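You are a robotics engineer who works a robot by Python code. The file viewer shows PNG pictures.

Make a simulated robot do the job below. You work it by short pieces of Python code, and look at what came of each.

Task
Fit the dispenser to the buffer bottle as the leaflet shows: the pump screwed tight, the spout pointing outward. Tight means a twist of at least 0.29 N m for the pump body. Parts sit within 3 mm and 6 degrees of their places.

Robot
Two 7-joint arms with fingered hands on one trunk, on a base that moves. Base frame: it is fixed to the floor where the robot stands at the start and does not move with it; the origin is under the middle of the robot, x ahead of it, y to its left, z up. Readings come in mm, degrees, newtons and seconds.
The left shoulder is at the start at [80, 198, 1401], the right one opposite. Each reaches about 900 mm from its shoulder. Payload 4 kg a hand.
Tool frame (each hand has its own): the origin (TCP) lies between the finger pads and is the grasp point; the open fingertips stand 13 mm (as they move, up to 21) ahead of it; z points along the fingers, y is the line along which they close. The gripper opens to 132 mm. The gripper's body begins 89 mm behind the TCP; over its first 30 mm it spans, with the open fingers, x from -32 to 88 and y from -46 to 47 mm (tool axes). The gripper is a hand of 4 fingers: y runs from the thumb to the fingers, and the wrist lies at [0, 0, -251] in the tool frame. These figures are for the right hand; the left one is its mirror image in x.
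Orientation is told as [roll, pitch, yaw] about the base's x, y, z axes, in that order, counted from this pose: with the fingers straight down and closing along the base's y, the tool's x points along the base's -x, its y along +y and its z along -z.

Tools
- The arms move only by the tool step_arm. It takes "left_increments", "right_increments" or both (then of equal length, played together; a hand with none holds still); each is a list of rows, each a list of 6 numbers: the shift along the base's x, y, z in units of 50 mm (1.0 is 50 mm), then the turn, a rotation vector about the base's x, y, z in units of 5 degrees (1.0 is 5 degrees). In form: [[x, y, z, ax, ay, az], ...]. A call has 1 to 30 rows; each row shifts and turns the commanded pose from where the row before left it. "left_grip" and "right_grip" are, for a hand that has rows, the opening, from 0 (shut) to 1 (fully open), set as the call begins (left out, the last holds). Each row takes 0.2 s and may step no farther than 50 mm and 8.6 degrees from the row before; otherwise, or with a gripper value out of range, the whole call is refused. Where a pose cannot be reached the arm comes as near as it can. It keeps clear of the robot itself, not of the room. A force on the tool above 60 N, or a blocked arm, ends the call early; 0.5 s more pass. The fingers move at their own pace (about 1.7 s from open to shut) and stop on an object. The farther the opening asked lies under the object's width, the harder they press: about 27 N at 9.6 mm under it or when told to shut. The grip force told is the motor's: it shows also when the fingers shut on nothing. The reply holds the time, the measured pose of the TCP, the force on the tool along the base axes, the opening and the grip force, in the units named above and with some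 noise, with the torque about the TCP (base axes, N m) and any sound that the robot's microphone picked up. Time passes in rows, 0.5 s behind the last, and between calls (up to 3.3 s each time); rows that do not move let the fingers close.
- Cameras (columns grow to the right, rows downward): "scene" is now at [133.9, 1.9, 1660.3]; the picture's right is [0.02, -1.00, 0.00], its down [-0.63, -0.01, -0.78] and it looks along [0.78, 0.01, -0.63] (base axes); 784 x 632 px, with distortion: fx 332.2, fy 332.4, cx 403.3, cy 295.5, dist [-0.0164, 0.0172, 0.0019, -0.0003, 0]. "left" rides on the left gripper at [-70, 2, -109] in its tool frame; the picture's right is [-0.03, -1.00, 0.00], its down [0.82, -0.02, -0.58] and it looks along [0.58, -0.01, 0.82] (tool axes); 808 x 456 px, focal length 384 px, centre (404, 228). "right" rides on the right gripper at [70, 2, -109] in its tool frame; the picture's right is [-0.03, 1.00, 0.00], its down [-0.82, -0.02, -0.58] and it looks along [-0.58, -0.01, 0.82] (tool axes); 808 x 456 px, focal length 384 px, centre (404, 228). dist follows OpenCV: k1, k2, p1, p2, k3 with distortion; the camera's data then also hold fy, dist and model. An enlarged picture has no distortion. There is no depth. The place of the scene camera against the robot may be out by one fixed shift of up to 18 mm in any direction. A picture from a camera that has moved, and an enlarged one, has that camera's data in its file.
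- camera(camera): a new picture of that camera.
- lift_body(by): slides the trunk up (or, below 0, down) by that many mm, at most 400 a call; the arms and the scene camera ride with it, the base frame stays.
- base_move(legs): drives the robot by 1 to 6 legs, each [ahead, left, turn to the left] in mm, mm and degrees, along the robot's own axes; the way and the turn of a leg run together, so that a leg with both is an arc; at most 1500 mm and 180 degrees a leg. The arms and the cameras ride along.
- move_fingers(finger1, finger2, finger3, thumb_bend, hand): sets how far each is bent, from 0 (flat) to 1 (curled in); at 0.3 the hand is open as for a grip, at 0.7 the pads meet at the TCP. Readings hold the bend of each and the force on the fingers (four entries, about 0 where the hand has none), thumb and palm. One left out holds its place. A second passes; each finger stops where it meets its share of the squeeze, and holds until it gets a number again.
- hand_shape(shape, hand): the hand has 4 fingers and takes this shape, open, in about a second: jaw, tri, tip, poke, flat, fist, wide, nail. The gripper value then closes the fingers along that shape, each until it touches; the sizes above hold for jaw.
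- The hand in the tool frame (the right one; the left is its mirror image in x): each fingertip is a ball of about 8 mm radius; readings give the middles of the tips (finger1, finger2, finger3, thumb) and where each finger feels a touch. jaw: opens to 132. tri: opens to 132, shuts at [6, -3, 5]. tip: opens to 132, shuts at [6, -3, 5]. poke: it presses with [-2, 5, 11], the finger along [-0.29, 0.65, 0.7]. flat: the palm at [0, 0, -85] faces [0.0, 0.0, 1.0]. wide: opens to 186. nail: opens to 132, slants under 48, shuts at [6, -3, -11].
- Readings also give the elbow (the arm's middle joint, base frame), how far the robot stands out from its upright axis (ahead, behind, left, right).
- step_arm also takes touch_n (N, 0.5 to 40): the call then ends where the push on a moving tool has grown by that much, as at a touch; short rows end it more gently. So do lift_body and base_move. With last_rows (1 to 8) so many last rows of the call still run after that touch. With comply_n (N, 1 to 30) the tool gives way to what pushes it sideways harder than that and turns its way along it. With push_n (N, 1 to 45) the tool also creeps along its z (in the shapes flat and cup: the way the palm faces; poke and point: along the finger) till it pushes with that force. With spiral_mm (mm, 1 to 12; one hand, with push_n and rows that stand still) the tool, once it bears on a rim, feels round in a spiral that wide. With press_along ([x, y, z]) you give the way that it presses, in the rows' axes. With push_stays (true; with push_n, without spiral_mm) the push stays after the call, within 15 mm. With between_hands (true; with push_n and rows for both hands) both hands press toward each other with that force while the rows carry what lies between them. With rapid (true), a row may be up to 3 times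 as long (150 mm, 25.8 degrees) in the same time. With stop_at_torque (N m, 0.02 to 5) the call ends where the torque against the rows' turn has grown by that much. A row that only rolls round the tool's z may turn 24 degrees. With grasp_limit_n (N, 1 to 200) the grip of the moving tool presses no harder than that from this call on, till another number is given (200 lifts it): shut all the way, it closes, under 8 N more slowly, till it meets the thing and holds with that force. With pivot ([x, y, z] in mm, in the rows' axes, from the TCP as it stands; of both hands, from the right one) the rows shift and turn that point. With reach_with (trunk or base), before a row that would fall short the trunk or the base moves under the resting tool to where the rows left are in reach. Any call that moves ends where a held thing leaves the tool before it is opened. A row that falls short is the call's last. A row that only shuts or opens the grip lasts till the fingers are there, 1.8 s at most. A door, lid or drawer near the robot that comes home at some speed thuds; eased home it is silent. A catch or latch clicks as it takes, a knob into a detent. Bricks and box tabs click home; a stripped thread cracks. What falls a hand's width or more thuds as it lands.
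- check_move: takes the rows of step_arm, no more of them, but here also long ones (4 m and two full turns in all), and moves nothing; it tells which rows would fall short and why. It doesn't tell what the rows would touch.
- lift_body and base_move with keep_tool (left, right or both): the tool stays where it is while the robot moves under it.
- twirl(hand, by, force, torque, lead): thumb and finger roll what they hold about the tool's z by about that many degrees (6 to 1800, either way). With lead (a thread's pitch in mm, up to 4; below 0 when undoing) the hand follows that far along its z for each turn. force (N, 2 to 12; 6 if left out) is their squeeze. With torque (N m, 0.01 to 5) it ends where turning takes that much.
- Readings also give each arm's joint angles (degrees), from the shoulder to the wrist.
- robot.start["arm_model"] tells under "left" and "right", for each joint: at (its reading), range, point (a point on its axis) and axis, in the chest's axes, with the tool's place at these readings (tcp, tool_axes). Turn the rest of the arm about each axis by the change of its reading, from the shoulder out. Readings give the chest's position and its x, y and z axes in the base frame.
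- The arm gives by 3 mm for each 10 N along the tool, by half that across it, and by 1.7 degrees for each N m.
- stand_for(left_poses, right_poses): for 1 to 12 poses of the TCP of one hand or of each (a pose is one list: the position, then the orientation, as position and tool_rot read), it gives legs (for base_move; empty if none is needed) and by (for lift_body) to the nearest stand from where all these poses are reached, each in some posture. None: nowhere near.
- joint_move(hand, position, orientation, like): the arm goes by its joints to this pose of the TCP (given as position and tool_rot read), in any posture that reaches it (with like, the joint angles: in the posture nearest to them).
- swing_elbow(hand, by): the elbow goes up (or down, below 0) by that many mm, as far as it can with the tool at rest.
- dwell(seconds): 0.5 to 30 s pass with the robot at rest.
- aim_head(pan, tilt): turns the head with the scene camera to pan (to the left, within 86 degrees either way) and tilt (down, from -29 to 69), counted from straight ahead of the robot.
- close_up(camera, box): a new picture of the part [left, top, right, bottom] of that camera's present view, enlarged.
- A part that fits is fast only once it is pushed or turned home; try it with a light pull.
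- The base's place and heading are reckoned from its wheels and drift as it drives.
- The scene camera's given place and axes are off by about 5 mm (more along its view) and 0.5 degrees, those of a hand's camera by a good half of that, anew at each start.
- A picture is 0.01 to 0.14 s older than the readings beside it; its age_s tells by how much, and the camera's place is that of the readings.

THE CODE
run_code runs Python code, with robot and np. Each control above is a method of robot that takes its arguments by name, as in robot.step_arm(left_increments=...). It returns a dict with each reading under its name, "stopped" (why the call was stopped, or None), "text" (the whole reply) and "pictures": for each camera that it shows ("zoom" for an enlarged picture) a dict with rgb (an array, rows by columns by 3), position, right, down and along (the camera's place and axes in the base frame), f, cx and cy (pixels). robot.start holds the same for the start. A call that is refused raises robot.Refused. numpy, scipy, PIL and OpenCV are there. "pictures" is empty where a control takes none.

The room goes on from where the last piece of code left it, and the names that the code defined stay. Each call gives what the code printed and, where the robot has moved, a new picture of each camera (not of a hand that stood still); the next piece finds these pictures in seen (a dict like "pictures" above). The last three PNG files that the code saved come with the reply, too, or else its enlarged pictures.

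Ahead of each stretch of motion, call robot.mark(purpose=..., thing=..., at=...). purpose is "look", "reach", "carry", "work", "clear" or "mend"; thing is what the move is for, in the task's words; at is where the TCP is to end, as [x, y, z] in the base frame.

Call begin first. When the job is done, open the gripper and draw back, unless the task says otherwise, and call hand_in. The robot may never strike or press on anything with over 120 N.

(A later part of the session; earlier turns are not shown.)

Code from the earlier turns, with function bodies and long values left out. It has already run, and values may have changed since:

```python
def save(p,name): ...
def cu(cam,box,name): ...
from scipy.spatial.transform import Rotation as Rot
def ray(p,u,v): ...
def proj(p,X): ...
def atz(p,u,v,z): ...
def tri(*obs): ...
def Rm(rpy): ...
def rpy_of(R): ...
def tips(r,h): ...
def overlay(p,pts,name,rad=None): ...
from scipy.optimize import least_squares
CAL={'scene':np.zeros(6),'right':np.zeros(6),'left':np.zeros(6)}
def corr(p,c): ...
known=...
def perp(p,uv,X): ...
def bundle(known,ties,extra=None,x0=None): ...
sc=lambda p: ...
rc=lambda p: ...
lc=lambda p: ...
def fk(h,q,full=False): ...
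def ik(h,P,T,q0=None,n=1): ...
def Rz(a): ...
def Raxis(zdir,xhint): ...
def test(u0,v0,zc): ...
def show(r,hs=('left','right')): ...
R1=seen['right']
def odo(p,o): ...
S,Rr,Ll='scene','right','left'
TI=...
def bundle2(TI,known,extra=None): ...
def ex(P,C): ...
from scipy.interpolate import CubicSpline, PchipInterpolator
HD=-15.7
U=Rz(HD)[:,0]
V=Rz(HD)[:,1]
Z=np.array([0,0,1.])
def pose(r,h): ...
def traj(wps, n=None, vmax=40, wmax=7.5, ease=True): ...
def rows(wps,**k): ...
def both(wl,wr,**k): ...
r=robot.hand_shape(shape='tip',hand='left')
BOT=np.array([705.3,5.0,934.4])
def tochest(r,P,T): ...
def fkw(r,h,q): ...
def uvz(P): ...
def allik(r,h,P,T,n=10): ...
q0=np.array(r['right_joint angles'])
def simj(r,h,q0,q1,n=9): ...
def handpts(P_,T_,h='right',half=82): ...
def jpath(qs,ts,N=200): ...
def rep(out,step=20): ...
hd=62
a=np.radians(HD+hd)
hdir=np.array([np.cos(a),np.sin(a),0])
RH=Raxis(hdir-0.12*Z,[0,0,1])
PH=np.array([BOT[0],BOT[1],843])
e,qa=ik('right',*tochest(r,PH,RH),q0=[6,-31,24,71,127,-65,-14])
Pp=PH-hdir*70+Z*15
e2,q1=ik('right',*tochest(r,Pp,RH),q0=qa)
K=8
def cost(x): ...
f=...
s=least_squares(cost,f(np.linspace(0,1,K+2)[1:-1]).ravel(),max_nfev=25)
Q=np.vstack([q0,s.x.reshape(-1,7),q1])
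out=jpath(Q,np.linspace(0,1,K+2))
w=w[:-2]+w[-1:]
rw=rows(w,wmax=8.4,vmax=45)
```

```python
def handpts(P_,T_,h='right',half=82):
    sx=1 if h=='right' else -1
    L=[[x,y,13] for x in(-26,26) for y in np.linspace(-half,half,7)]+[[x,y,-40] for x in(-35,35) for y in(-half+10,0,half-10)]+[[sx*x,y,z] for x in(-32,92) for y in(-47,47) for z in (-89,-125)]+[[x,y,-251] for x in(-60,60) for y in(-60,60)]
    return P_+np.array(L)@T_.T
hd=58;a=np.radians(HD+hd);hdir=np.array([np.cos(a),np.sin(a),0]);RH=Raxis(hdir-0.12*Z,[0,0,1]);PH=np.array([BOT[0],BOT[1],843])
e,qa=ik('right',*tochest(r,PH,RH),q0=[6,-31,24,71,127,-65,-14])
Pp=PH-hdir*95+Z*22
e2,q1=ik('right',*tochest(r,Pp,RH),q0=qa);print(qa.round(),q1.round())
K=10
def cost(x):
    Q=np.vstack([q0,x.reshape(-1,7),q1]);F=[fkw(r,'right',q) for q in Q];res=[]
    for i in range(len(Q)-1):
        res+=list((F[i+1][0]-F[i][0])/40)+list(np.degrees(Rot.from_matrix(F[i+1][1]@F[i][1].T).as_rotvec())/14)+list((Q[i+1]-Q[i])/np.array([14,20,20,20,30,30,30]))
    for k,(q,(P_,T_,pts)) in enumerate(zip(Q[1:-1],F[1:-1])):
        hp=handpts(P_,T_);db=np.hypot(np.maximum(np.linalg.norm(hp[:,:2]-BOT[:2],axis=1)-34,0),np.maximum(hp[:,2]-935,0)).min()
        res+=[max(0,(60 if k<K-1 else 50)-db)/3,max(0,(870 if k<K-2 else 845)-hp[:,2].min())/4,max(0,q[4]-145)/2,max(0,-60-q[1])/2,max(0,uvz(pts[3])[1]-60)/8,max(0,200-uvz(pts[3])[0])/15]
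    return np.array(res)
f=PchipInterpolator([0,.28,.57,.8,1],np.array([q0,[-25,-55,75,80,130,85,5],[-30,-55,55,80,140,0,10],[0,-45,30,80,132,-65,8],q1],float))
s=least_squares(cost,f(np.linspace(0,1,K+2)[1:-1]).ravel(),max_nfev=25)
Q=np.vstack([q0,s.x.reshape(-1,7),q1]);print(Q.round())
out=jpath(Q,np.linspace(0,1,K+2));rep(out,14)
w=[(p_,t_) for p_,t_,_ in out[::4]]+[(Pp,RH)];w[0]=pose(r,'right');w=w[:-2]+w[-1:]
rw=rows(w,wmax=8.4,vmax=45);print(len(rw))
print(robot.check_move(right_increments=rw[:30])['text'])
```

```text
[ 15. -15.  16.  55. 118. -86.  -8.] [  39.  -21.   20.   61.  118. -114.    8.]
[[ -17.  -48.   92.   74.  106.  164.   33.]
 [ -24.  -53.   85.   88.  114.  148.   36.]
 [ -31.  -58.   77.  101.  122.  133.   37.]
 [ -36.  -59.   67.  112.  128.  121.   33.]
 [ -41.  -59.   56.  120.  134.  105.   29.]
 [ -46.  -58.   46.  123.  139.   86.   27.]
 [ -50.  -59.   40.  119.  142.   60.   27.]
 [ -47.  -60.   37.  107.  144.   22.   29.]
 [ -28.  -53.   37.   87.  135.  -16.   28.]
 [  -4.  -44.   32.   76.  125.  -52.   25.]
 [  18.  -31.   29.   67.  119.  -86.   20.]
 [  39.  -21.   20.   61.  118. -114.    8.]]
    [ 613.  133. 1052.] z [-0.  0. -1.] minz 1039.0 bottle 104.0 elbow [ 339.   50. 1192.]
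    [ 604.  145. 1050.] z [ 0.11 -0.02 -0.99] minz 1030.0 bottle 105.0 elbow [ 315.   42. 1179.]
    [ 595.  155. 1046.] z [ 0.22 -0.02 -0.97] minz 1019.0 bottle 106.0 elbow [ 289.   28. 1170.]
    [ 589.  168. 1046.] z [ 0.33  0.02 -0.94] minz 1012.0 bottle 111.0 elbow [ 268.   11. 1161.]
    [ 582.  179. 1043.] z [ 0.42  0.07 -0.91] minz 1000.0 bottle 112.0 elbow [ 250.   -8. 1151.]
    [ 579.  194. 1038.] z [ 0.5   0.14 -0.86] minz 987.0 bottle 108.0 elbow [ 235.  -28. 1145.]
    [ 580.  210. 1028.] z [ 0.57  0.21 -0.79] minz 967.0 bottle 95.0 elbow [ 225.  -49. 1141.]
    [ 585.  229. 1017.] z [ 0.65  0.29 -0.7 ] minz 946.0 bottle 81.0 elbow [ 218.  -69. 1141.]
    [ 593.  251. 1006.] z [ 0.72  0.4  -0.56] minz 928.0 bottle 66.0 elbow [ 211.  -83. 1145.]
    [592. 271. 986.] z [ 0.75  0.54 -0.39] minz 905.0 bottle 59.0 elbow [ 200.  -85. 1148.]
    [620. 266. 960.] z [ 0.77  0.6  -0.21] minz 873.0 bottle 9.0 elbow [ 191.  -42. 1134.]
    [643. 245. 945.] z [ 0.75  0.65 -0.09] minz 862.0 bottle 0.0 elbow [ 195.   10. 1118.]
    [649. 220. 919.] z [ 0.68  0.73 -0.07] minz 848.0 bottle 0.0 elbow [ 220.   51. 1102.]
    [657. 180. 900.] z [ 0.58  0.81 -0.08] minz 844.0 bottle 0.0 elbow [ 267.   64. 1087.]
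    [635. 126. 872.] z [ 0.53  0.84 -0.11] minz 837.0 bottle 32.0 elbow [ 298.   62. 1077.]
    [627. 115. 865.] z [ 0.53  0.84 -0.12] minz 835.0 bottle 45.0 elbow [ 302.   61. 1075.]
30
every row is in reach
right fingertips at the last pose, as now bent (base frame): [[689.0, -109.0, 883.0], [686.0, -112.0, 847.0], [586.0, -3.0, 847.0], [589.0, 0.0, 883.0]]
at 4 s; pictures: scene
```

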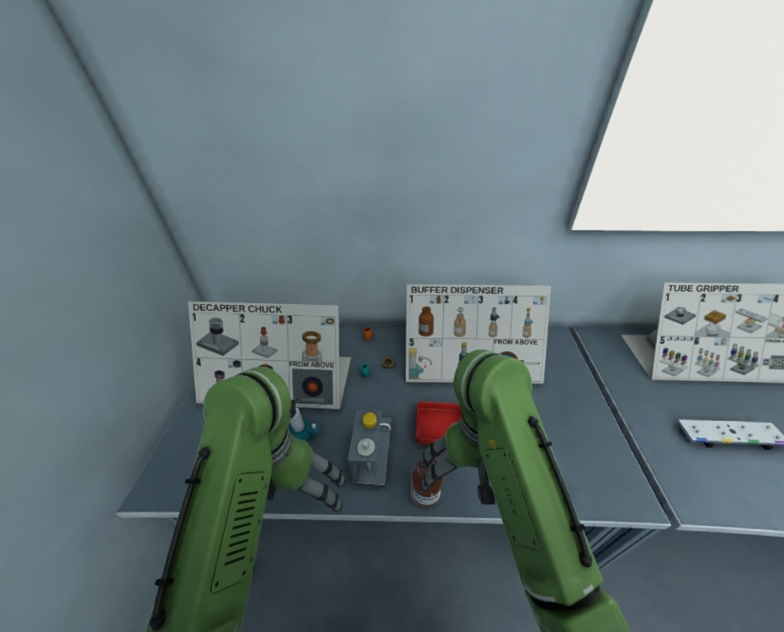

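```python
cost0=cost
def cost2(x):
    Q=x.reshape(-1,7);return np.concatenate([cost0(x),[max(0,uvz(fkw(r,'right',q)[0])[1]-(130 if k<2 else 100))/4 for k,q in enumerate(Q)]])
f=PchipInterpolator([0,.28,.57,.8,1],np.array([q0,[-15,-55,75,80,130,85,5],[-5,-55,55,80,140,0,10],[25,-45,30,80,132,-65,8],q1],float))
s=least_squares(cost2,f(np.linspace(0,1,K+2)[1:-1]).ravel(),max_nfev=25)
Q=np.vstack([q0,s.x.reshape(-1,7),q1]);print(Q.round())
out=jpath(Q,np.linspace(0,1,K+2));rep(out,14)
w=[(p_,t_) for p_,t_,_ in out[::4]]+[(Pp,RH)];w[0]=pose(r,'right');w=w[:-2]+w[-1:]
rw=rows(w,wmax=8.4,vmax=45);print(len(rw))
print(robot.check_move(right_increments=rw[:30])['text'])
```

```text
[[ -17.  -48.   92.   74.  106.  164.   33.]
 [ -17.  -49.   88.   77.  116.  141.   23.]
 [ -17.  -52.   84.   81.  124.  117.   14.]
 [ -16.  -55.   78.   83.  131.   90.    9.]
 [ -15.  -58.   71.   84.  136.   62.    8.]
 [ -12.  -59.   64.   83.  138.   34.    9.]
 [  -6.  -57.   56.   81.  139.    7.    9.]
 [   2.  -52.   48.   79.  138.  -18.    9.]
 [  10.  -44.   39.   76.  137.  -41.   10.]
 [  23.  -34.   34.   69.  134.  -71.   16.]
 [  41.  -24.   27.   62.  126. -109.   17.]
 [  39.  -21.   20.   61.  118. -114.    8.]]
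    [ 613.  133. 1052.] z [-0.  0. -1.] minz 1039.0 bottle 104.0 elbow [ 339.   50. 1192.]
    [ 639.  108. 1044.] z [ 0.13 -0.1  -0.99] minz 1018.0 bottle 88.0 elbow [ 332.   48. 1185.]
    [ 667.   88. 1038.] z [ 0.28 -0.16 -0.95] minz 998.0 bottle 70.0 elbow [ 319.   44. 1178.]
    [ 695.   71. 1027.] z [ 0.43 -0.2  -0.88] minz 975.0 bottle 55.0 elbow [ 301.   39. 1171.]
    [ 721.   61. 1014.] z [ 0.59 -0.22 -0.78] minz 952.0 bottle 62.0 elbow [ 281.   34. 1163.]
    [ 740.   61. 1002.] z [ 0.73 -0.19 -0.65] minz 929.0 bottle 69.0 elbow [ 259.   29. 1156.]
    [751.  63. 995.] z [ 0.85 -0.13 -0.51] minz 914.0 bottle 76.0 elbow [ 239.   26. 1151.]
    [754.  67. 993.] z [ 0.93 -0.04 -0.35] minz 908.0 bottle 89.0 elbow [ 222.   29. 1145.]
    [749.  73. 992.] z [ 0.98  0.06 -0.21] minz 907.0 bottle 80.0 elbow [ 212.   37. 1138.]
    [745.  79. 994.] z [ 0.98  0.16 -0.08] minz 913.0 bottle 76.0 elbow [ 213.   48. 1127.]
    [741.  87. 992.] z [0.96 0.26 0.03] minz 900.0 bottle 71.0 elbow [ 222.   59. 1114.]
    [741.  89. 997.] z [0.91 0.4  0.13] minz 882.0 bottle 69.0 elbow [ 248.   66. 1100.]
    [719.  82. 980.] z [0.81 0.57 0.15] minz 866.0 bottle 48.0 elbow [ 281.   67. 1089.]
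    [665.  79. 919.] z [ 0.66  0.75 -0.  ] minz 852.0 bottle 50.0 elbow [ 303.   61. 1081.]
    [636. 106. 874.] z [ 0.55  0.83 -0.1 ] minz 839.0 bottle 49.0 elbow [ 304.   59. 1076.]
    [627. 115. 865.] z [ 0.53  0.84 -0.12] minz 835.0 bottle 45.0 elbow [ 302.   61. 1075.]
29
right hand would fall short: row 21 (row 21: the arm would meet the robot's body; short by 4.0 mm and 8.0 degrees; another posture of the arm reaches the last pose; with reach_with the robot looks for a place from which the rows are in reach)
right fingertips at the last pose, as now bent (base frame): [[689.0, -109.0, 883.0], [686.0, -112.0, 847.0], [586.0, -2.0, 848.0], [589.0, 0.0, 883.0]]
at 4 s; pictures: scene
```

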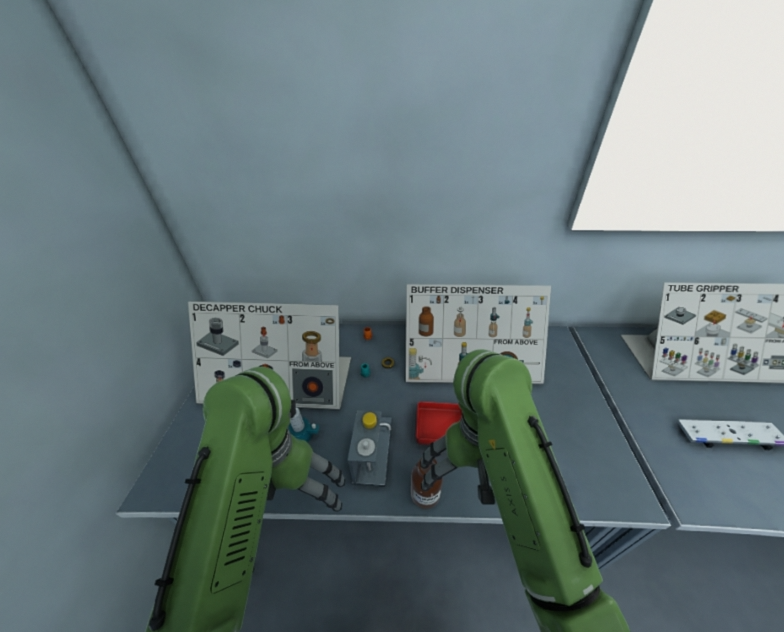

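```python
def cost3(x):
    Q=x.reshape(-1,7);return np.concatenate([cost2(x),[max(0,q[0]+18)/2 if k in(3,4,5,6) else 0 for k,q in enumerate(Q)]])
s3_=least_squares(cost3,s.x,max_nfev=20)
Q=np.vstack([q0,s3_.x.reshape(-1,7),q1]);print(Q.round())
out=jpath(Q,np.linspace(0,1,K+2));rep(out,14)
w=[(p_,t_) for p_,t_,_ in out[::4]]+[(Pp,RH)];w[0]=pose(r,'right');w=w[:-2]+w[-1:]
rw=rows(w,wmax=8.4,vmax=45);print(len(rw))
print(robot.check_move(right_increments=rw[:30])['text'])
```

```text
[[ -17.  -48.   92.   74.  106.  164.   33.]
 [ -18.  -50.   88.   78.  114.  143.   27.]
 [ -19.  -54.   84.   83.  122.  121.   21.]
 [ -18.  -59.   79.   89.  128.   98.   15.]
 [ -18.  -60.   71.   90.  133.   74.   14.]
 [ -18.  -60.   63.   91.  135.   52.   13.]
 [ -18.  -59.   57.   90.  132.   36.   12.]
 [ -17.  -56.   50.   90.  126.   23.   13.]
 [   6.  -48.   42.   78.  132.  -29.   17.]
 [  26.  -33.   37.   64.  131.  -75.   27.]
 [  41.  -25.   29.   61.  125. -108.   24.]
 [  39.  -21.   20.   61.  118. -114.    8.]]
    [ 613.  133. 1052.] z [-0.  0. -1.] minz 1039.0 bottle 104.0 elbow [ 339.   50. 1192.]
    [ 633.  112. 1045.] z [ 0.12 -0.1  -0.99] minz 1020.0 bottle 90.0 elbow [ 330.   48. 1185.]
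    [ 655.   93. 1039.] z [ 0.26 -0.16 -0.95] minz 1000.0 bottle 73.0 elbow [ 315.   43. 1178.]
    [ 675.   76. 1032.] z [ 0.4  -0.21 -0.89] minz 982.0 bottle 60.0 elbow [ 293.   36. 1173.]
    [ 694.   64. 1027.] z [ 0.55 -0.22 -0.81] minz 967.0 bottle 60.0 elbow [ 270.   29. 1168.]
    [ 711.   67. 1013.] z [ 0.68 -0.19 -0.71] minz 945.0 bottle 59.0 elbow [ 250.   22. 1160.]
    [ 724.   74. 1004.] z [ 0.79 -0.15 -0.6 ] minz 928.0 bottle 62.0 elbow [ 233.   17. 1153.]
    [728.  84. 996.] z [ 0.86 -0.09 -0.5 ] minz 915.0 bottle 61.0 elbow [ 220.   13. 1149.]
    [730.  93. 992.] z [ 0.91 -0.04 -0.41] minz 909.0 bottle 65.0 elbow [ 212.   10. 1143.]
    [733.  99. 990.] z [ 0.95  0.01 -0.32] minz 907.0 bottle 61.0 elbow [ 207.   11. 1136.]
    [740.  94. 981.] z [ 0.98  0.19 -0.12] minz 900.0 bottle 58.0 elbow [ 209.   43. 1123.]
    [740.  86. 973.] z [0.92 0.39 0.05] minz 874.0 bottle 62.0 elbow [ 250.   67. 1104.]
    [718.  72. 962.] z [0.8  0.59 0.1 ] minz 856.0 bottle 46.0 elbow [ 292.   63. 1090.]
    [666.  78. 914.] z [ 0.66  0.75 -0.01] minz 844.0 bottle 50.0 elbow [ 304.   60. 1082.]
    [635. 107. 873.] z [ 0.55  0.83 -0.1 ] minz 836.0 bottle 49.0 elbow [ 304.   60. 1076.]
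    [627. 115. 865.] z [ 0.53  0.84 -0.12] minz 835.0 bottle 45.0 elbow [ 302.   61. 1075.]
29
every row is in reach
right fingertips at the last pose, as now bent (base frame): [[689.0, -109.0, 883.0], [686.0, -112.0, 847.0], [586.0, -3.0, 847.0], [589.0, 0.0, 883.0]]
at 4 s; pictures: scene
```

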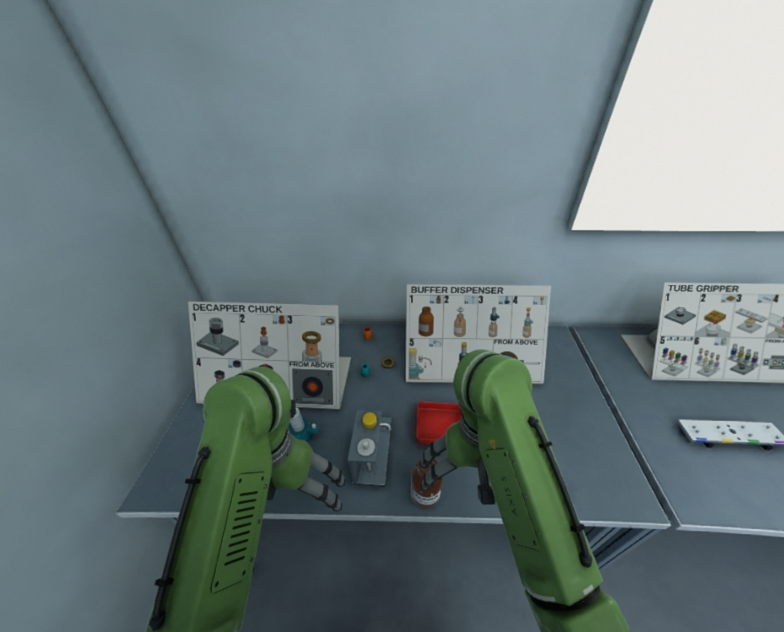

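```python
RT=Rm([0,0,39]);PIN=np.array([-6,-3,5.])
NUB=np.array([786.5,124.5,938.9])
PL=NUB+Z*50-RT@PIN
pl0=pose(r,'left')
rl=rows([pl0,((pl0[0]+PL)/2+Z*12,Rm([0,0,12])),(PL,RT)],n=len(rw))
print(robot.check_move(left_increments=rl,right_increments=rw)['text'])
robot.mark(purpose='reach',thing='buffer bottle (to steady it) and intake tube',at=[float(x) for x in PH])
r=robot.step_arm(left_increments=rl,right_increments=rw,left_grip=0.33,right_grip=1.0)
show(r);print(r['left_fingertips'],r['chest position'],PL,Pp,rpy_of(RH))
```

```text
every row is in reach
left fingertips at the last pose, as now bent (base frame): [[747.0, 191.0, 989.0], [718.0, 169.0, 989.0], [811.0, 54.0, 989.0], [839.0, 76.0, 989.0]]
right fingertips at the last pose, as now bent (base frame): [[689.0, -109.0, 883.0], [686.0, -112.0, 847.0], [586.0, -3.0, 847.0], [589.0, 0.0, 883.0]]
t 8.9 stopped: stopped in row 21 (right hand): the arm was blocked (arm near the robot's body); the commanded pose is now the measured one
left [748.2, 161.0, 1023.9] [0.0, 0.0, 22.6] F [0.0, 0.6, -0.5] T [-0.03, -0.01, -0.02] gap 43.4 gf 0.1 q [-12.9, -30.8, 84.9, 61.1, 114.4, 154.3, -104.0]
right [734.3, -112.0, 976.5] [-86.1, 41.9, 92.3] F [0.3, 0.1, 0.0] T [0.01, -0.03, 0.02] gap 132.0 gf 0.1 q [6.5, -47.3, 39.2, 82.7, 125.4, -28.9, 23.8]
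[[-17.4, 28.9, 5.2], [18.1, 29.6, 5.6], [18.7, -29.2, 5.1], [-18.4, -30.0, 5.1]] [299.4, 168.0, 1391.6] [779.95 123.06 993.9 ] [635.04 -58.94 865.  ] [   0.     83.16 -137.7 ]
at 9 s; pictures: scene, right, left
```

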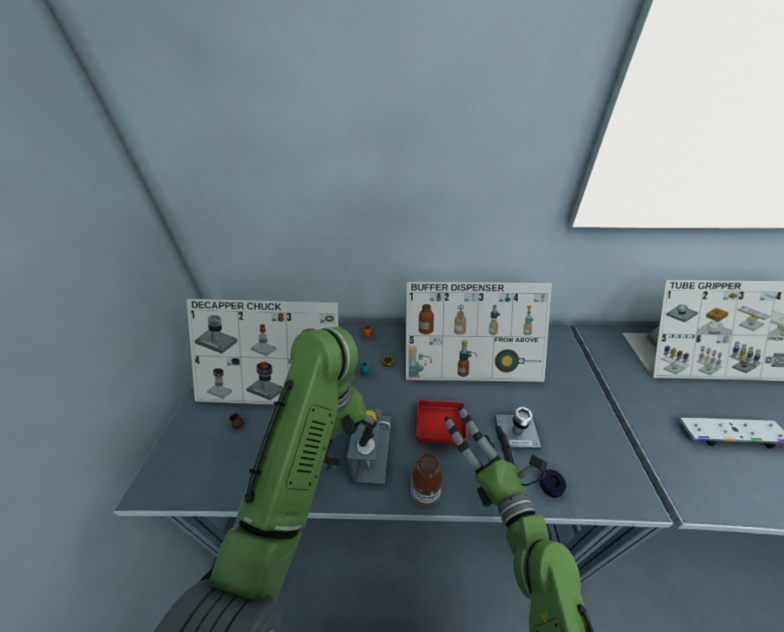

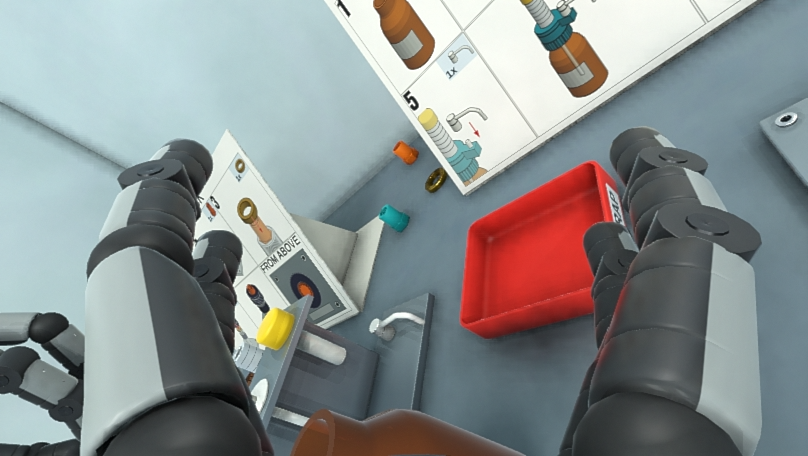

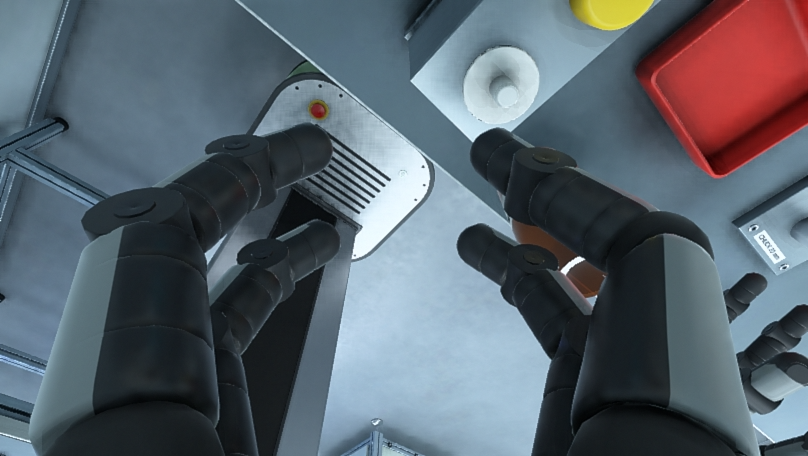

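```python
S2,R2,L2=seen['scene'],seen['right'],seen['left'];rd2=r
print(r['text'])
u1=cu('left',[395,0,665,152],'z1.png')
u2=cu('right',[235,280,465,410],'z2.png')
u3=cu('scene',[392,445,462,512],'z3.png')
```

```text
clock: 8.9
left_position: [748.2, 161.0, 1023.9]
left_tool_rot: [0.0, 0.0, 22.6]
left_contact_force: [0.0, 0.6, -0.5]
left_ft_torque: [-0.03, -0.01, -0.02]
left_finger_gap: 43.4
left_gripper_force: 0.1
left_shape: tip
left_bend: [0.57, 0.57, 0.57, 0.57]
left_finger forces: [0.0, 0.0, 0.1, 0.0, 0.1, 0.0]
left_fingertips: [[-17.4, 28.9, 5.2], [18.1, 29.6, 5.6], [18.7, -29.2, 5.1], [-18.4, -30.0, 5.1]]
left_joint angles: [-12.9, -30.8, 84.9, 61.1, 114.4, 154.3, -104.0]
left_elbow: [490.9, 300.1, 1179.5]
right_position: [734.3, -112.0, 976.5]
right_tool_rot: [-86.1, 41.9, 92.3]
right_contact_force: [0.3, 0.1, 0.0]
right_ft_torque: [0.01, -0.03, 0.02]
right_finger_gap: 132.0
right_gripper_force: 0.1
right_shape: jaw
right_bend: [0.3, 0.3, 0.3, 0.3]
right_finger forces: [0.0, 0.0, 0.0, 0.0, 0.0, 0.0]
right_fingertips: [[18.6, 72.8, 4.2], [-18.0, 75.1, 5.3], [-18.7, -73.9, 4.9], [17.5, -74.7, 5.3]]
right_joint angles: [6.5, -47.3, 39.2, 82.7, 125.4, -28.9, 23.8]
right_elbow: [220.0, -0.5, 1108.1]
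left joints allow a turn about the tool's z of: [70.0, -280.0]
right joints allow a turn about the tool's z of: [30.0, -200.0]
trunk travel left (down, up): [-804.0, 36.0]
robot x, y, heading: [296.5, 168.8, -15.7]
stands out: [524.0, 275.0, 281.0, 275.0]
chest position: [299.4, 168.0, 1391.6]
chest axes: [[0.9619, -0.2733, -0.0009], [0.2733, 0.9619, 0.0001], [0.0008, -0.0004, 1.0]]
head pan, tilt: [0.9, 39.0]
stops so far: 1
stopped in row 21 (right hand): the arm was blocked (arm near the robot's body); the commanded pose is now the measured one
at 9 s; pictures: z1.png, z2.png, z3.png
```

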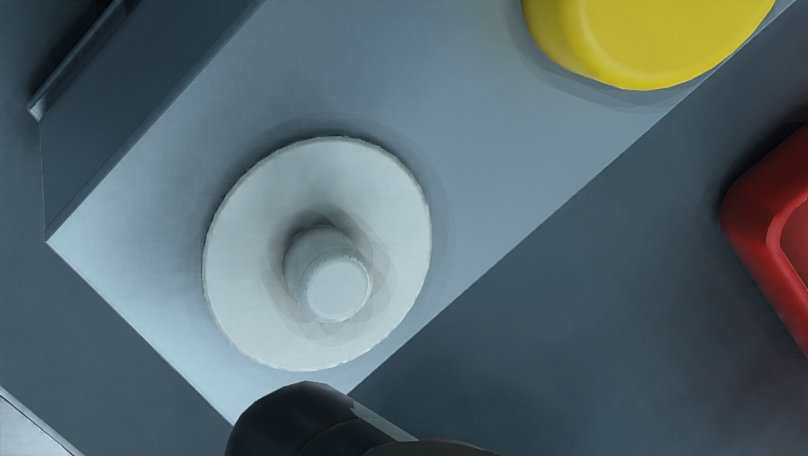

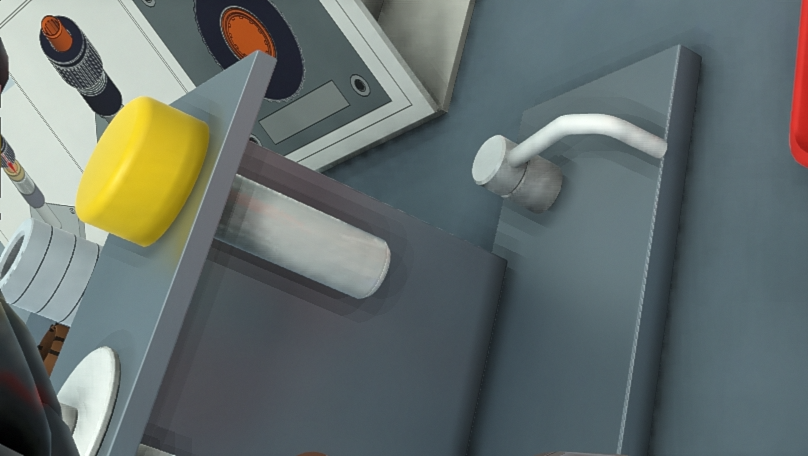

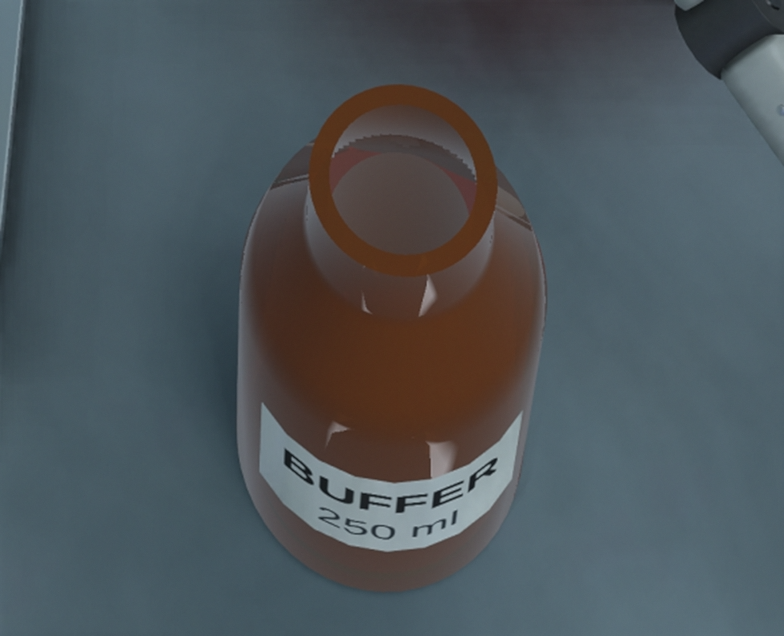

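```python
lf=cu('left',[240,105,560,285],'z1.png')
TL2=tips(rd2,'left');overlay(lf,TL2,'z1.png',9);print([proj(lf,X).round() for X in TL2])
rf=cu('scene',[430,395,520,470],'z2.png');TR2=tips(rd2,'right');overlay(sc(rf),TR2,'z2.png',9);print([proj(sc(rf),X).round() for X in TR2])
TI['s_nl'].append((Ll,u1,(46,241)));TI['nub'].append((Ll,u1,(338,286)));TI['disc'].append((Ll,u1,(317,253)));TI['b_nl'].append((Ll,u1,(28,106)))
for k,uv in dict(s_fr=(258,50),b_fr=(680,44),hub=(489,160),sptip=(663,149),plbot=(378,268),knob=(108,162),spbend=(570,124)).items(): TI[k].append((Rr,u2,uv))
TI['mouth'].append((S,u3,(403,180)))
C,O,P,s=bundle2(TI,known,ex)
print(C,O,s.cost,np.abs(s.fun).max())
for k in P: print(k,P[k])
```

```text
[array([194., 126.]), array([214., 346.]), array([608., 360.]), array([655., 131.])]
[array([602., 294.]), array([498., 367.]), array([179., 220.]), array([290., 131.])]
{'scene': array([ -1.05,  13.7 , -10.41,   0.04,   0.09,   0.13]), 'right': array([-0.64, -0.64, -2.22,  0.06, -0.32,  0.15]), 'left': array([-0.51, -3.16, -0.3 ,  0.16,  0.05,  0.04])} [-0.64  3.38 -0.1 ] 31.50144716528814 2.393270521105416
mouth [706.24   4.8  935.54]
b_nr [745.74  94.65 804.06]
b_fr [912.33  38.48 803.8 ]
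b_nl [770.65 171.13 803.84]
s_nl [768.66 167.38 923.42]
s_nr [750.19 110.33 923.26]
s_fr [864.84  71.72 923.3 ]
s_fl [883.89 129.03 923.26]
tubetip [786.26 123.27 811.6 ]
nub [785.84 123.67 942.46]
disc [786.03 123.69 925.57]
knob [843.37 104.36 940.84]
plbot [844.5  103.85 863.89]
sptip [879.48  49.76 804.14]
spbend [884.89  62.87 828.65]
hub [895.73 100.24 829.3 ]
nip [917.95 244.4  850.67]
barbase [929.93 283.81 841.86]
blk1 [908.43 238.88 838.17]
blk2 [923.54 233.56 838.19]
tr1 [825.83 -12.06 825.32]
tr2 [ 785.15 -131.23  825.11]
at 9 s; pictures: z1.png, z2.png
```

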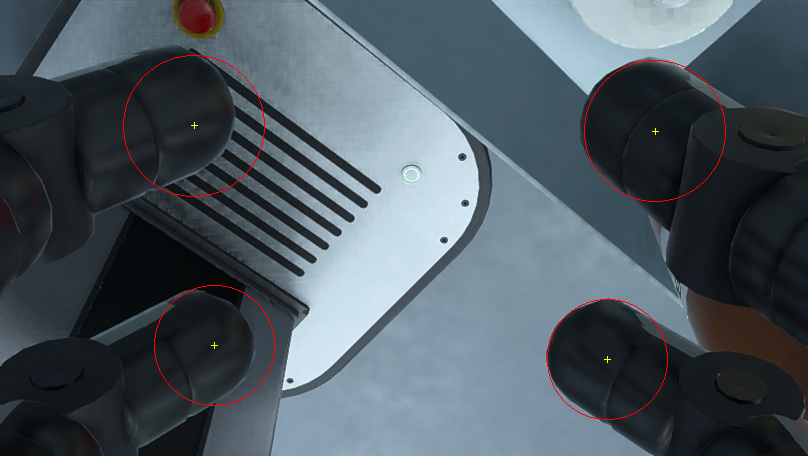

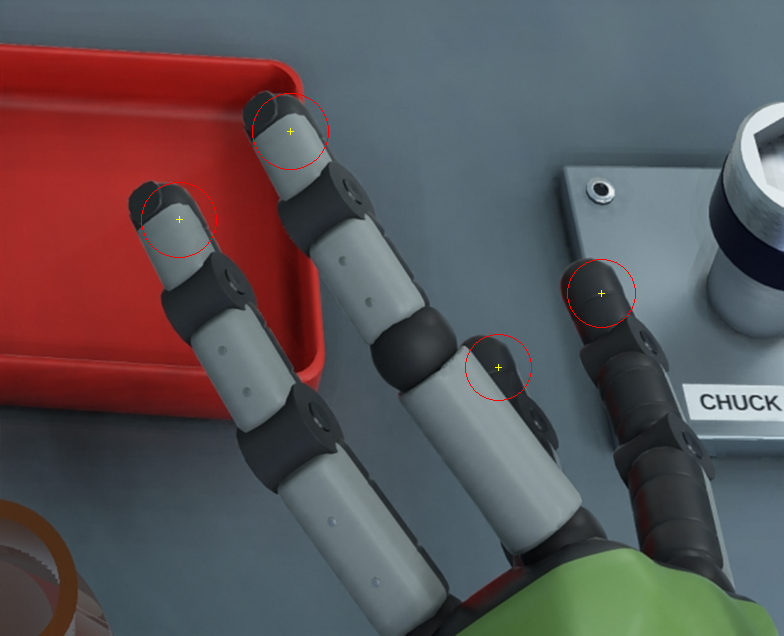

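```python
known+=[(Ll,lf,uv,X,1.0) for uv,X in zip([(168,113),(197,343),(603,356),(647,128)],TL2)]
known+=[(S,rf,uv,X,1.5) for uv,X in zip([(592,290),(488,365),(162,214),(276,123)],TR2)]
C,O,P,s=bundle2(TI,known,ex);CAL.update(C);ODO=O;PT=P
print(C,s.cost);print({k:P[k] for k in('nub','disc','mouth','knob','hub','b_nr')})
BOT=P['mouth'].copy();NUB=P['nub'].copy();PH=np.array([BOT[0],BOT[1],845]);Pp=PH-hdir*95+Z*22
PIN=np.array([-18,0,5.])
PL=NUB+Z*32-RT@PIN
pr0=pose(r,'right')
mid=[(p_,t_) for p_,t_,_ in out[160:190:6]]
wr=[pr0]+mid+[(Pp,RH)]
rl,rr=both([pose(r,'left'),(PL,RT)],wr,wmax=6.5,vmax=35)
t=robot.check_move(left_increments=rl,right_increments=rr)['text'];print(len(rr),t)
if 'every row' in t:
    r=robot.step_arm(left_increments=rl,right_increments=rr,left_grip=0.19)
    show(r);print(r['left_fingertips'],r['chest position'],PL,Pp,rpy_of(RH))
```

```text
{'scene': array([-3.79, 15.4 , -7.11,  0.01,  0.46,  0.18]), 'right': array([-0.14, -0.72, -2.9 ,  0.05, -0.56,  0.29]), 'left': array([ 1.35,  0.43,  1.63,  0.16,  0.04, -0.07])} 43.95330829665648
{'nub': array([783.28, 121.61, 945.47]), 'disc': array([783.47, 121.6 , 928.71]), 'mouth': array([704.32,   4.26, 938.26]), 'knob': array([840.86, 102.29, 942.98]), 'hub': array([892.02,  97.67, 833.11]), 'b_nr': array([743.49,  92.66, 808.26])}
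12 every row is in reach
left fingertips at the last pose, as now bent (base frame): [[765.0, 145.0, 977.0], [737.0, 122.0, 977.0], [774.0, 77.0, 977.0], [803.0, 99.0, 977.0]]
right fingertips at the last pose, as now bent (base frame): [[687.0, -110.0, 885.0], [684.0, -113.0, 849.0], [585.0, -3.0, 849.0], [588.0, 0.0, 885.0]]
t 10.0 stopped: stopped in row 1 (right hand): the arm was blocked (arm near the robot's body); the commanded pose is now the measured one
left [748.8, 162.0, 1023.7] [0.1, 0.0, 22.6] F [0.1, 0.3, -0.4] T [-0.03, -0.01, 0.0] gap 29.4 gf 2.8 q [-12.9, -31.1, 86.5, 60.1, 113.5, 155.2, -104.9]
right [732.9, -112.6, 975.4] [-86.1, 41.9, 92.1] F [-0.5, -0.3, -1.0] T [-0.01, 0.0, 0.0] gap 132.0 gf 0.0 q [6.6, -47.3, 38.4, 84.6, 123.0, -28.4, 26.1]
[[-17.8, 22.9, 4.9], [18.0, 22.5, 4.9], [17.7, -23.4, 5.4], [-17.7, -21.9, 5.3]] [299.4, 168.0, 1385.7] [769.3  110.28 982.47] [634.05 -59.67 867.  ] [   0.     83.16 -137.7 ]
at 10 s; pictures: scene, left
```

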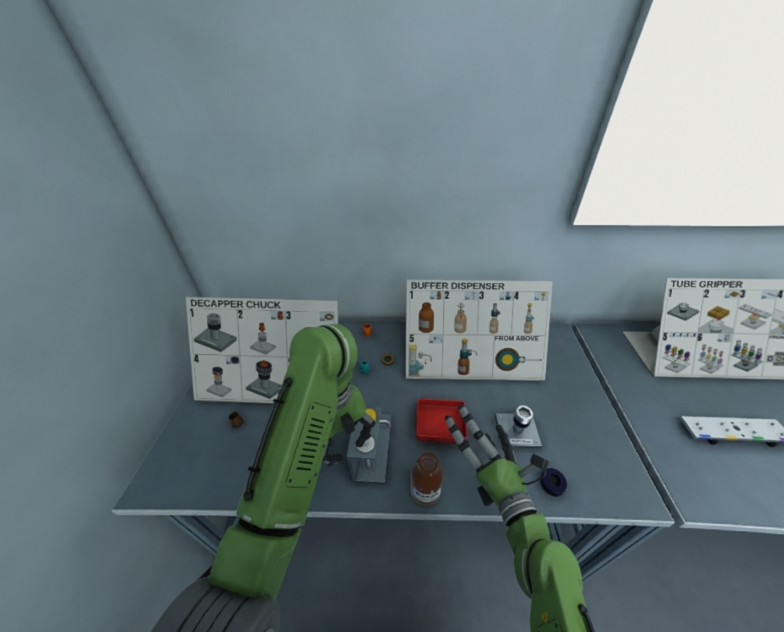

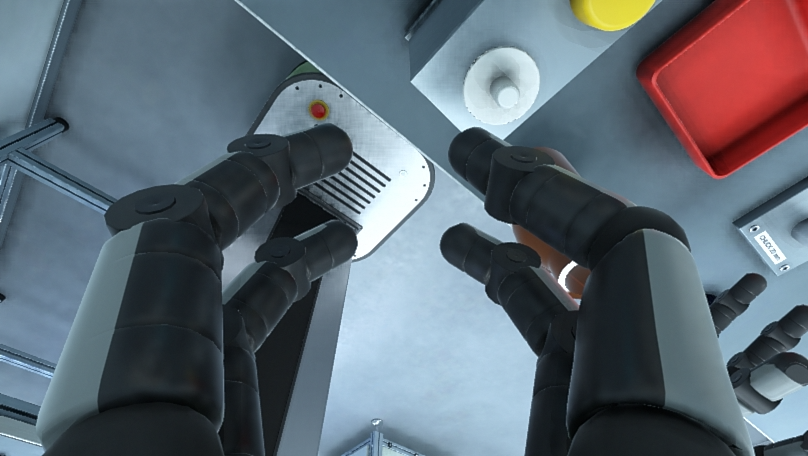

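```python
def W(u,v,z): return U*u+V*v+Z*z
def RHd(hd,dz=-0.12,roll=0):
    a=np.radians(HD+hd);return Raxis([np.cos(a),np.sin(a),dz],[0,0,1])@Rz(roll)
pr0=pose(r,'right');print(uvz(pr0[0]),uvz(pr0[1][:,2]),uvz(pr0[1][:,0]),'wrist',uvz(pr0[0]-251*pr0[1][:,2]),'bot',uvz(BOT))
print('roll now',np.degrees(Rot.from_matrix(RHd(12,-0.09).T@pr0[1]).as_rotvec()))
hd=68;RH=RHd(hd);hdir=np.array([np.cos(np.radians(HD+hd)),np.sin(np.radians(HD+hd)),0]);PH=np.array([BOT[0],BOT[1],847]);Pp=PH-hdir*78+Z*15
wr=[pr0,(W(778,88,968),RHd(16,-0.09,40)),(W(790,72,955),RHd(28,-0.09,27)),(W(750,70,930),RHd(46,-0.1,12)),(W(685,90,890),RHd(62,-0.11,2)),(Pp,RH)]
rr,pp,rrr=traj(wr,wmax=6.5,vmax=35);q=np.array(r['right_joint angles'])
for P_,T_ in zip(pp,rrr.as_matrix()):
    e,q=ik('right',*tochest(r,P_,T_),q0=q);pts=fkw(r,'right',q)[2];hp=handpts(P_,T_)
    db=np.hypot(np.maximum(np.linalg.norm(hp[:,:2]-BOT[:2],axis=1)-34,0),np.maximum(hp[:,2]-938,0)).min()
    print(uvz(P_).round(),round(e),q.round(),'j3',uvz(pts[2]-r['chest position']).round(),'el',uvz(pts[3]-r['chest position']).round(),'db',db.round(),hp[:,2].min().round())
print(robot.check_move(right_increments=rr)['text'])
for d in (-U,-V,U):
    print(robot.check_move(right_increments=[list(d*5/50)+[0,0,0]]*20)['text'].split('\n')[0][:200])
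for d in (-U,-hdir):
    print(len(rr),robot.check_move(right_increments=rr+[list(d*15/50)+[0,0,0]]*(30-len(rr)))['text'].split('\n')[0][:200])
```

```text
[736.03  89.92 975.4 ] [ 0.96  0.26 -0.05] [ 0.23 -0.71  0.67] wrist [494.11  24.23 988.11] bot [676.89 194.69 938.26]
roll now [ 3.93  0.77 47.79]
[736.  90. 975.] 0 [  7. -40.  24.  94. 117. -27.  32.] j3 [ -28. -185. -129.] el [ -38. -184. -300.] db 60.0 896.0
[758.  90. 972.] 0 [  6. -36.  24.  91. 111. -26.  34.] j3 [ -20. -187. -136.] el [ -18. -187. -308.] db 64.0 895.0
[780.  86. 967.] 0 [  8. -32.  25.  88. 105. -29.  36.] j3 [ -10. -185. -142.] el [   5. -187. -313.] db 58.0 894.0
[786.  79. 962.] 0 [ 14. -29.  25.  84. 106. -40.  35.] j3 [  -1. -178. -147.] el [  23. -184. -317.] db 54.0 894.0
[789.  73. 958.] 0 [ 18. -26.  25.  81. 106. -50.  34.] j3 [   8. -175. -151.] el [  40. -185. -319.] db 53.0 894.0
[789.  72. 953.] 0 [ 21. -23.  25.  78. 108. -59.  32.] j3 [  17. -174. -154.] el [  55. -189. -321.] db 52.0 893.0
[783.  71. 948.] 0 [ 24. -21.  25.  75. 110. -69.  30.] j3 [  24. -173. -157.] el [  67. -193. -322.] db 50.0 891.0
[771.  71. 941.] 0 [ 27. -19.  24.  72. 112. -78.  29.] j3 [  30. -173. -159.] el [  76. -197. -323.] db 36.0 888.0
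[757.  70. 934.] 0 [ 30. -17.  24.  70. 114. -87.  27.] j3 [  36. -173. -160.] el [  84. -201. -323.] db 28.0 885.0
[741.  71. 925.] 0 [ 32. -15.  23.  67. 116. -96.  25.] j3 [  42. -175. -162.] el [  93. -207. -323.] db 25.0 880.0
[721.  76. 913.] 0 [  34.  -13.   22.   64.  118. -105.   23.] j3 [  47. -176. -163.] el [  99. -212. -323.] db 28.0 871.0
[697.  84. 898.] 0 [  35.  -12.   22.   60.  120. -112.   20.] j3 [  50. -178. -164.] el [ 102. -215. -324.] db 35.0 861.0
[675.  96. 883.] 0 [  35.  -11.   21.   58.  120. -118.   18.] j3 [  51. -179. -165.] el [ 103. -215. -324.] db 40.0 850.0
[657. 113. 869.] 0 [  34.  -12.   20.   57.  120. -120.   15.] j3 [  50. -178. -164.] el [  99. -212. -325.] db 34.0 838.0
[648. 122. 862.] 0 [  33.  -12.   20.   56.  120. -120.   13.] j3 [  49. -178. -164.] el [  97. -210. -326.] db 28.0 832.0
every row is in reach
right fingertips at the last pose, as now bent (base frame): [[719.0, -97.0, 880.0], [716.0, -101.0, 844.0], [599.0, -10.0, 844.0], [602.0, -6.0, 880.0]]
right hand would fall short: row 5, 6, 7, 8, 9, 10, 11, 12, 13, 14, 15, 16, 17, 18, 19, 20 (row 5: the arm would meet the robot's body; short by 3.0 mm and 0.0 degrees; the last pose is in reach with 
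right hand would fall short: row 1, 2, 3, 4, 5, 6, 7, 8, 9, 10, 11, 12, 13, 14, 15, 16, 17, 18, 19, 20 (row 1: the arm would meet the robot's body; short by 5.0 mm and 0.0 degrees; another posture of 
every row is in reach
14 every row is in reach
14 every row is in reach
at 10 s; pictures: scene
```

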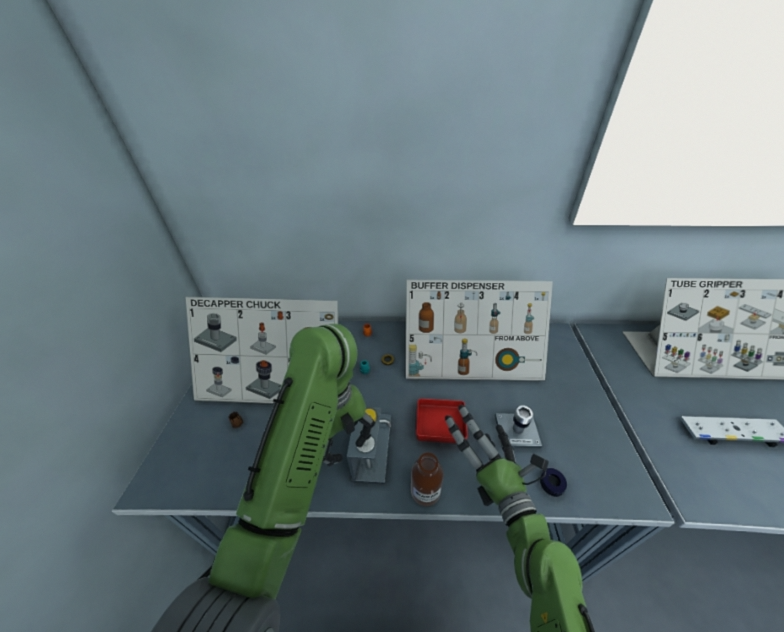

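```python
wr=[pr0,(W(772,100,966),Rot.from_rotvec(Z*np.radians(0.5)).as_matrix()@pr0[1]),(W(797,88,955),RHd(24,-0.08,33)),(W(756,62,932),RHd(46,-0.1,13)),(W(685,80,890),RHd(62,-0.11,2)),(Pp,RH)]
rl,rr=both([pose(r,'left'),(PL,RT)],wr,wmax=6.5,vmax=35)
t=robot.check_move(left_increments=rl,right_increments=rr)['text'];print(len(rr),t)
if 'every row' in t:
    r=robot.step_arm(left_increments=rl,right_increments=rr,left_grip=0.19)
    show(r);print(r['left_fingertips'],r['chest position'],PL,Pp,rpy_of(RH))
```

```text
15 every row is in reach
left fingertips at the last pose, as now bent (base frame): [[768.0, 139.0, 977.0], [740.0, 116.0, 977.0], [769.0, 80.0, 977.0], [796.0, 104.0, 977.0]]
right fingertips at the last pose, as now bent (base frame): [[719.0, -97.0, 880.0], [716.0, -100.0, 844.0], [599.0, -10.0, 844.0], [602.0, -6.0, 880.0]]
t 14.2 stopped: None
left [769.1, 110.3, 981.3] [0.1, 0.1, 38.9] F [0.7, 1.0, 0.1] T [-0.02, 0.0, 0.01] gap 26.1 gf 0.0 q [-17.8, -15.0, 65.9, 61.3, 120.8, 146.9, -76.8]
right [655.2, -55.7, 862.0] [-1.2, 83.4, -129.1] F [0.2, 0.8, 0.6] T [0.0, 0.01, 0.02] gap 132.0 gf 0.0 q [33.5, -14.8, 25.1, 50.9, 119.0, -119.3, 10.5]
[[-17.7, 19.5, 4.2], [18.8, 19.4, 4.9], [18.8, -20.3, 4.6], [-18.0, -19.7, 4.2]] [300.3, 166.9, 1392.6] [769.3  110.28 982.47] [656.62 -57.45 862.  ] [   0.     83.16 -127.7 ]
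at 14 s; pictures: scene, right, left
```

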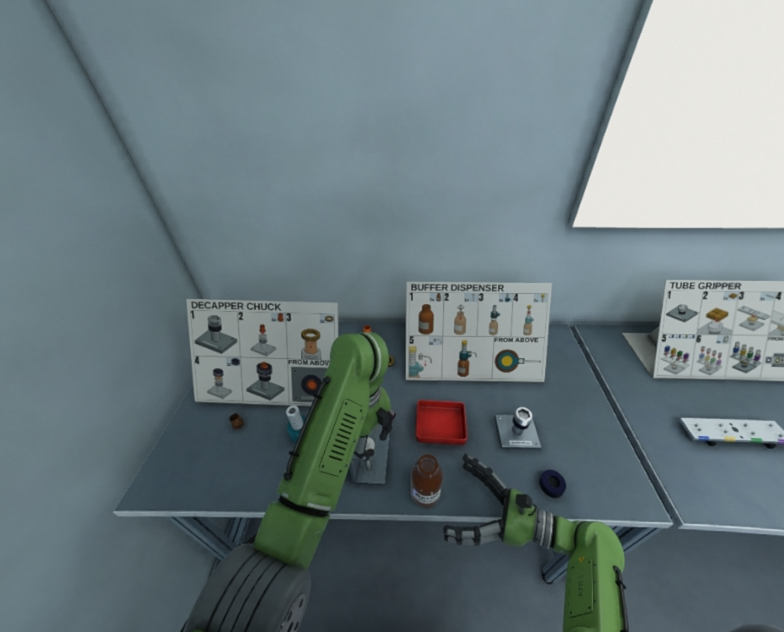

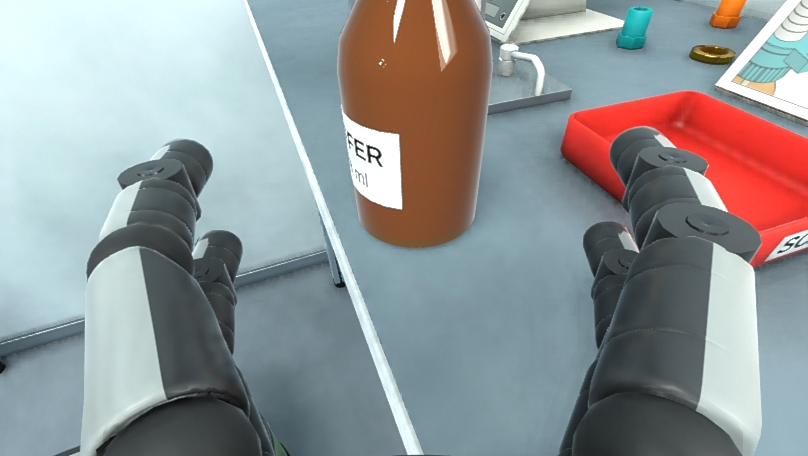

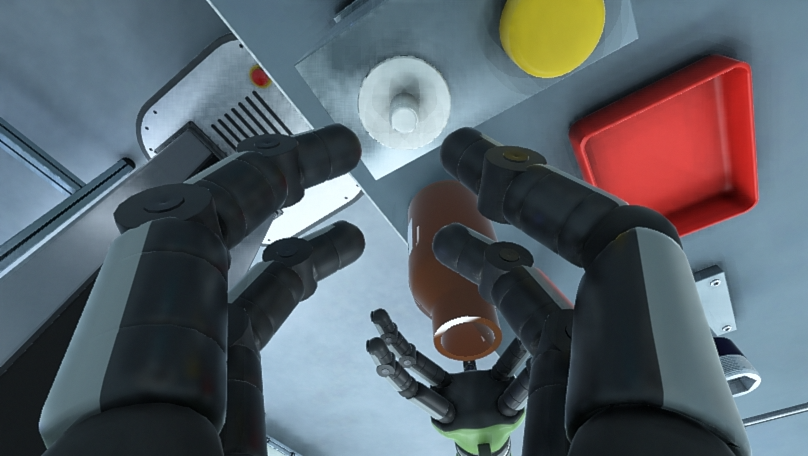

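```python
S3,R3,L3=seen['scene'],seen['right'],seen['left'];rd3=r
v1=cu('left',[280,0,650,200],'z1.png')
v2=cu('left',[340,290,540,400],'z2.png')
v3=cu('right',[320,0,760,250],'z3.png')
TR3=tips(rd3,'right');overlay(lc(v2),list(TR3),'z2.png',8);print([proj(lc(v2),X).round() for X in TR3], proj(lc(v2),BOT))
overlay(lc(v1),[PT[k] for k in('nub','disc','knob','s_nl','s_nr','s_fr')],'z1.png')
overlay(rc(v3),[PT[k] for k in('hub','sptip','b_fr','spbend','tr1')],'z3.png')
```

```text
[array([875., 136.]), array([832.,  15.]), array([175., 109.]), array([159., 224.])] [523.73 189.06]
at 14 s; pictures: z2.png, z1.png, z3.png
```

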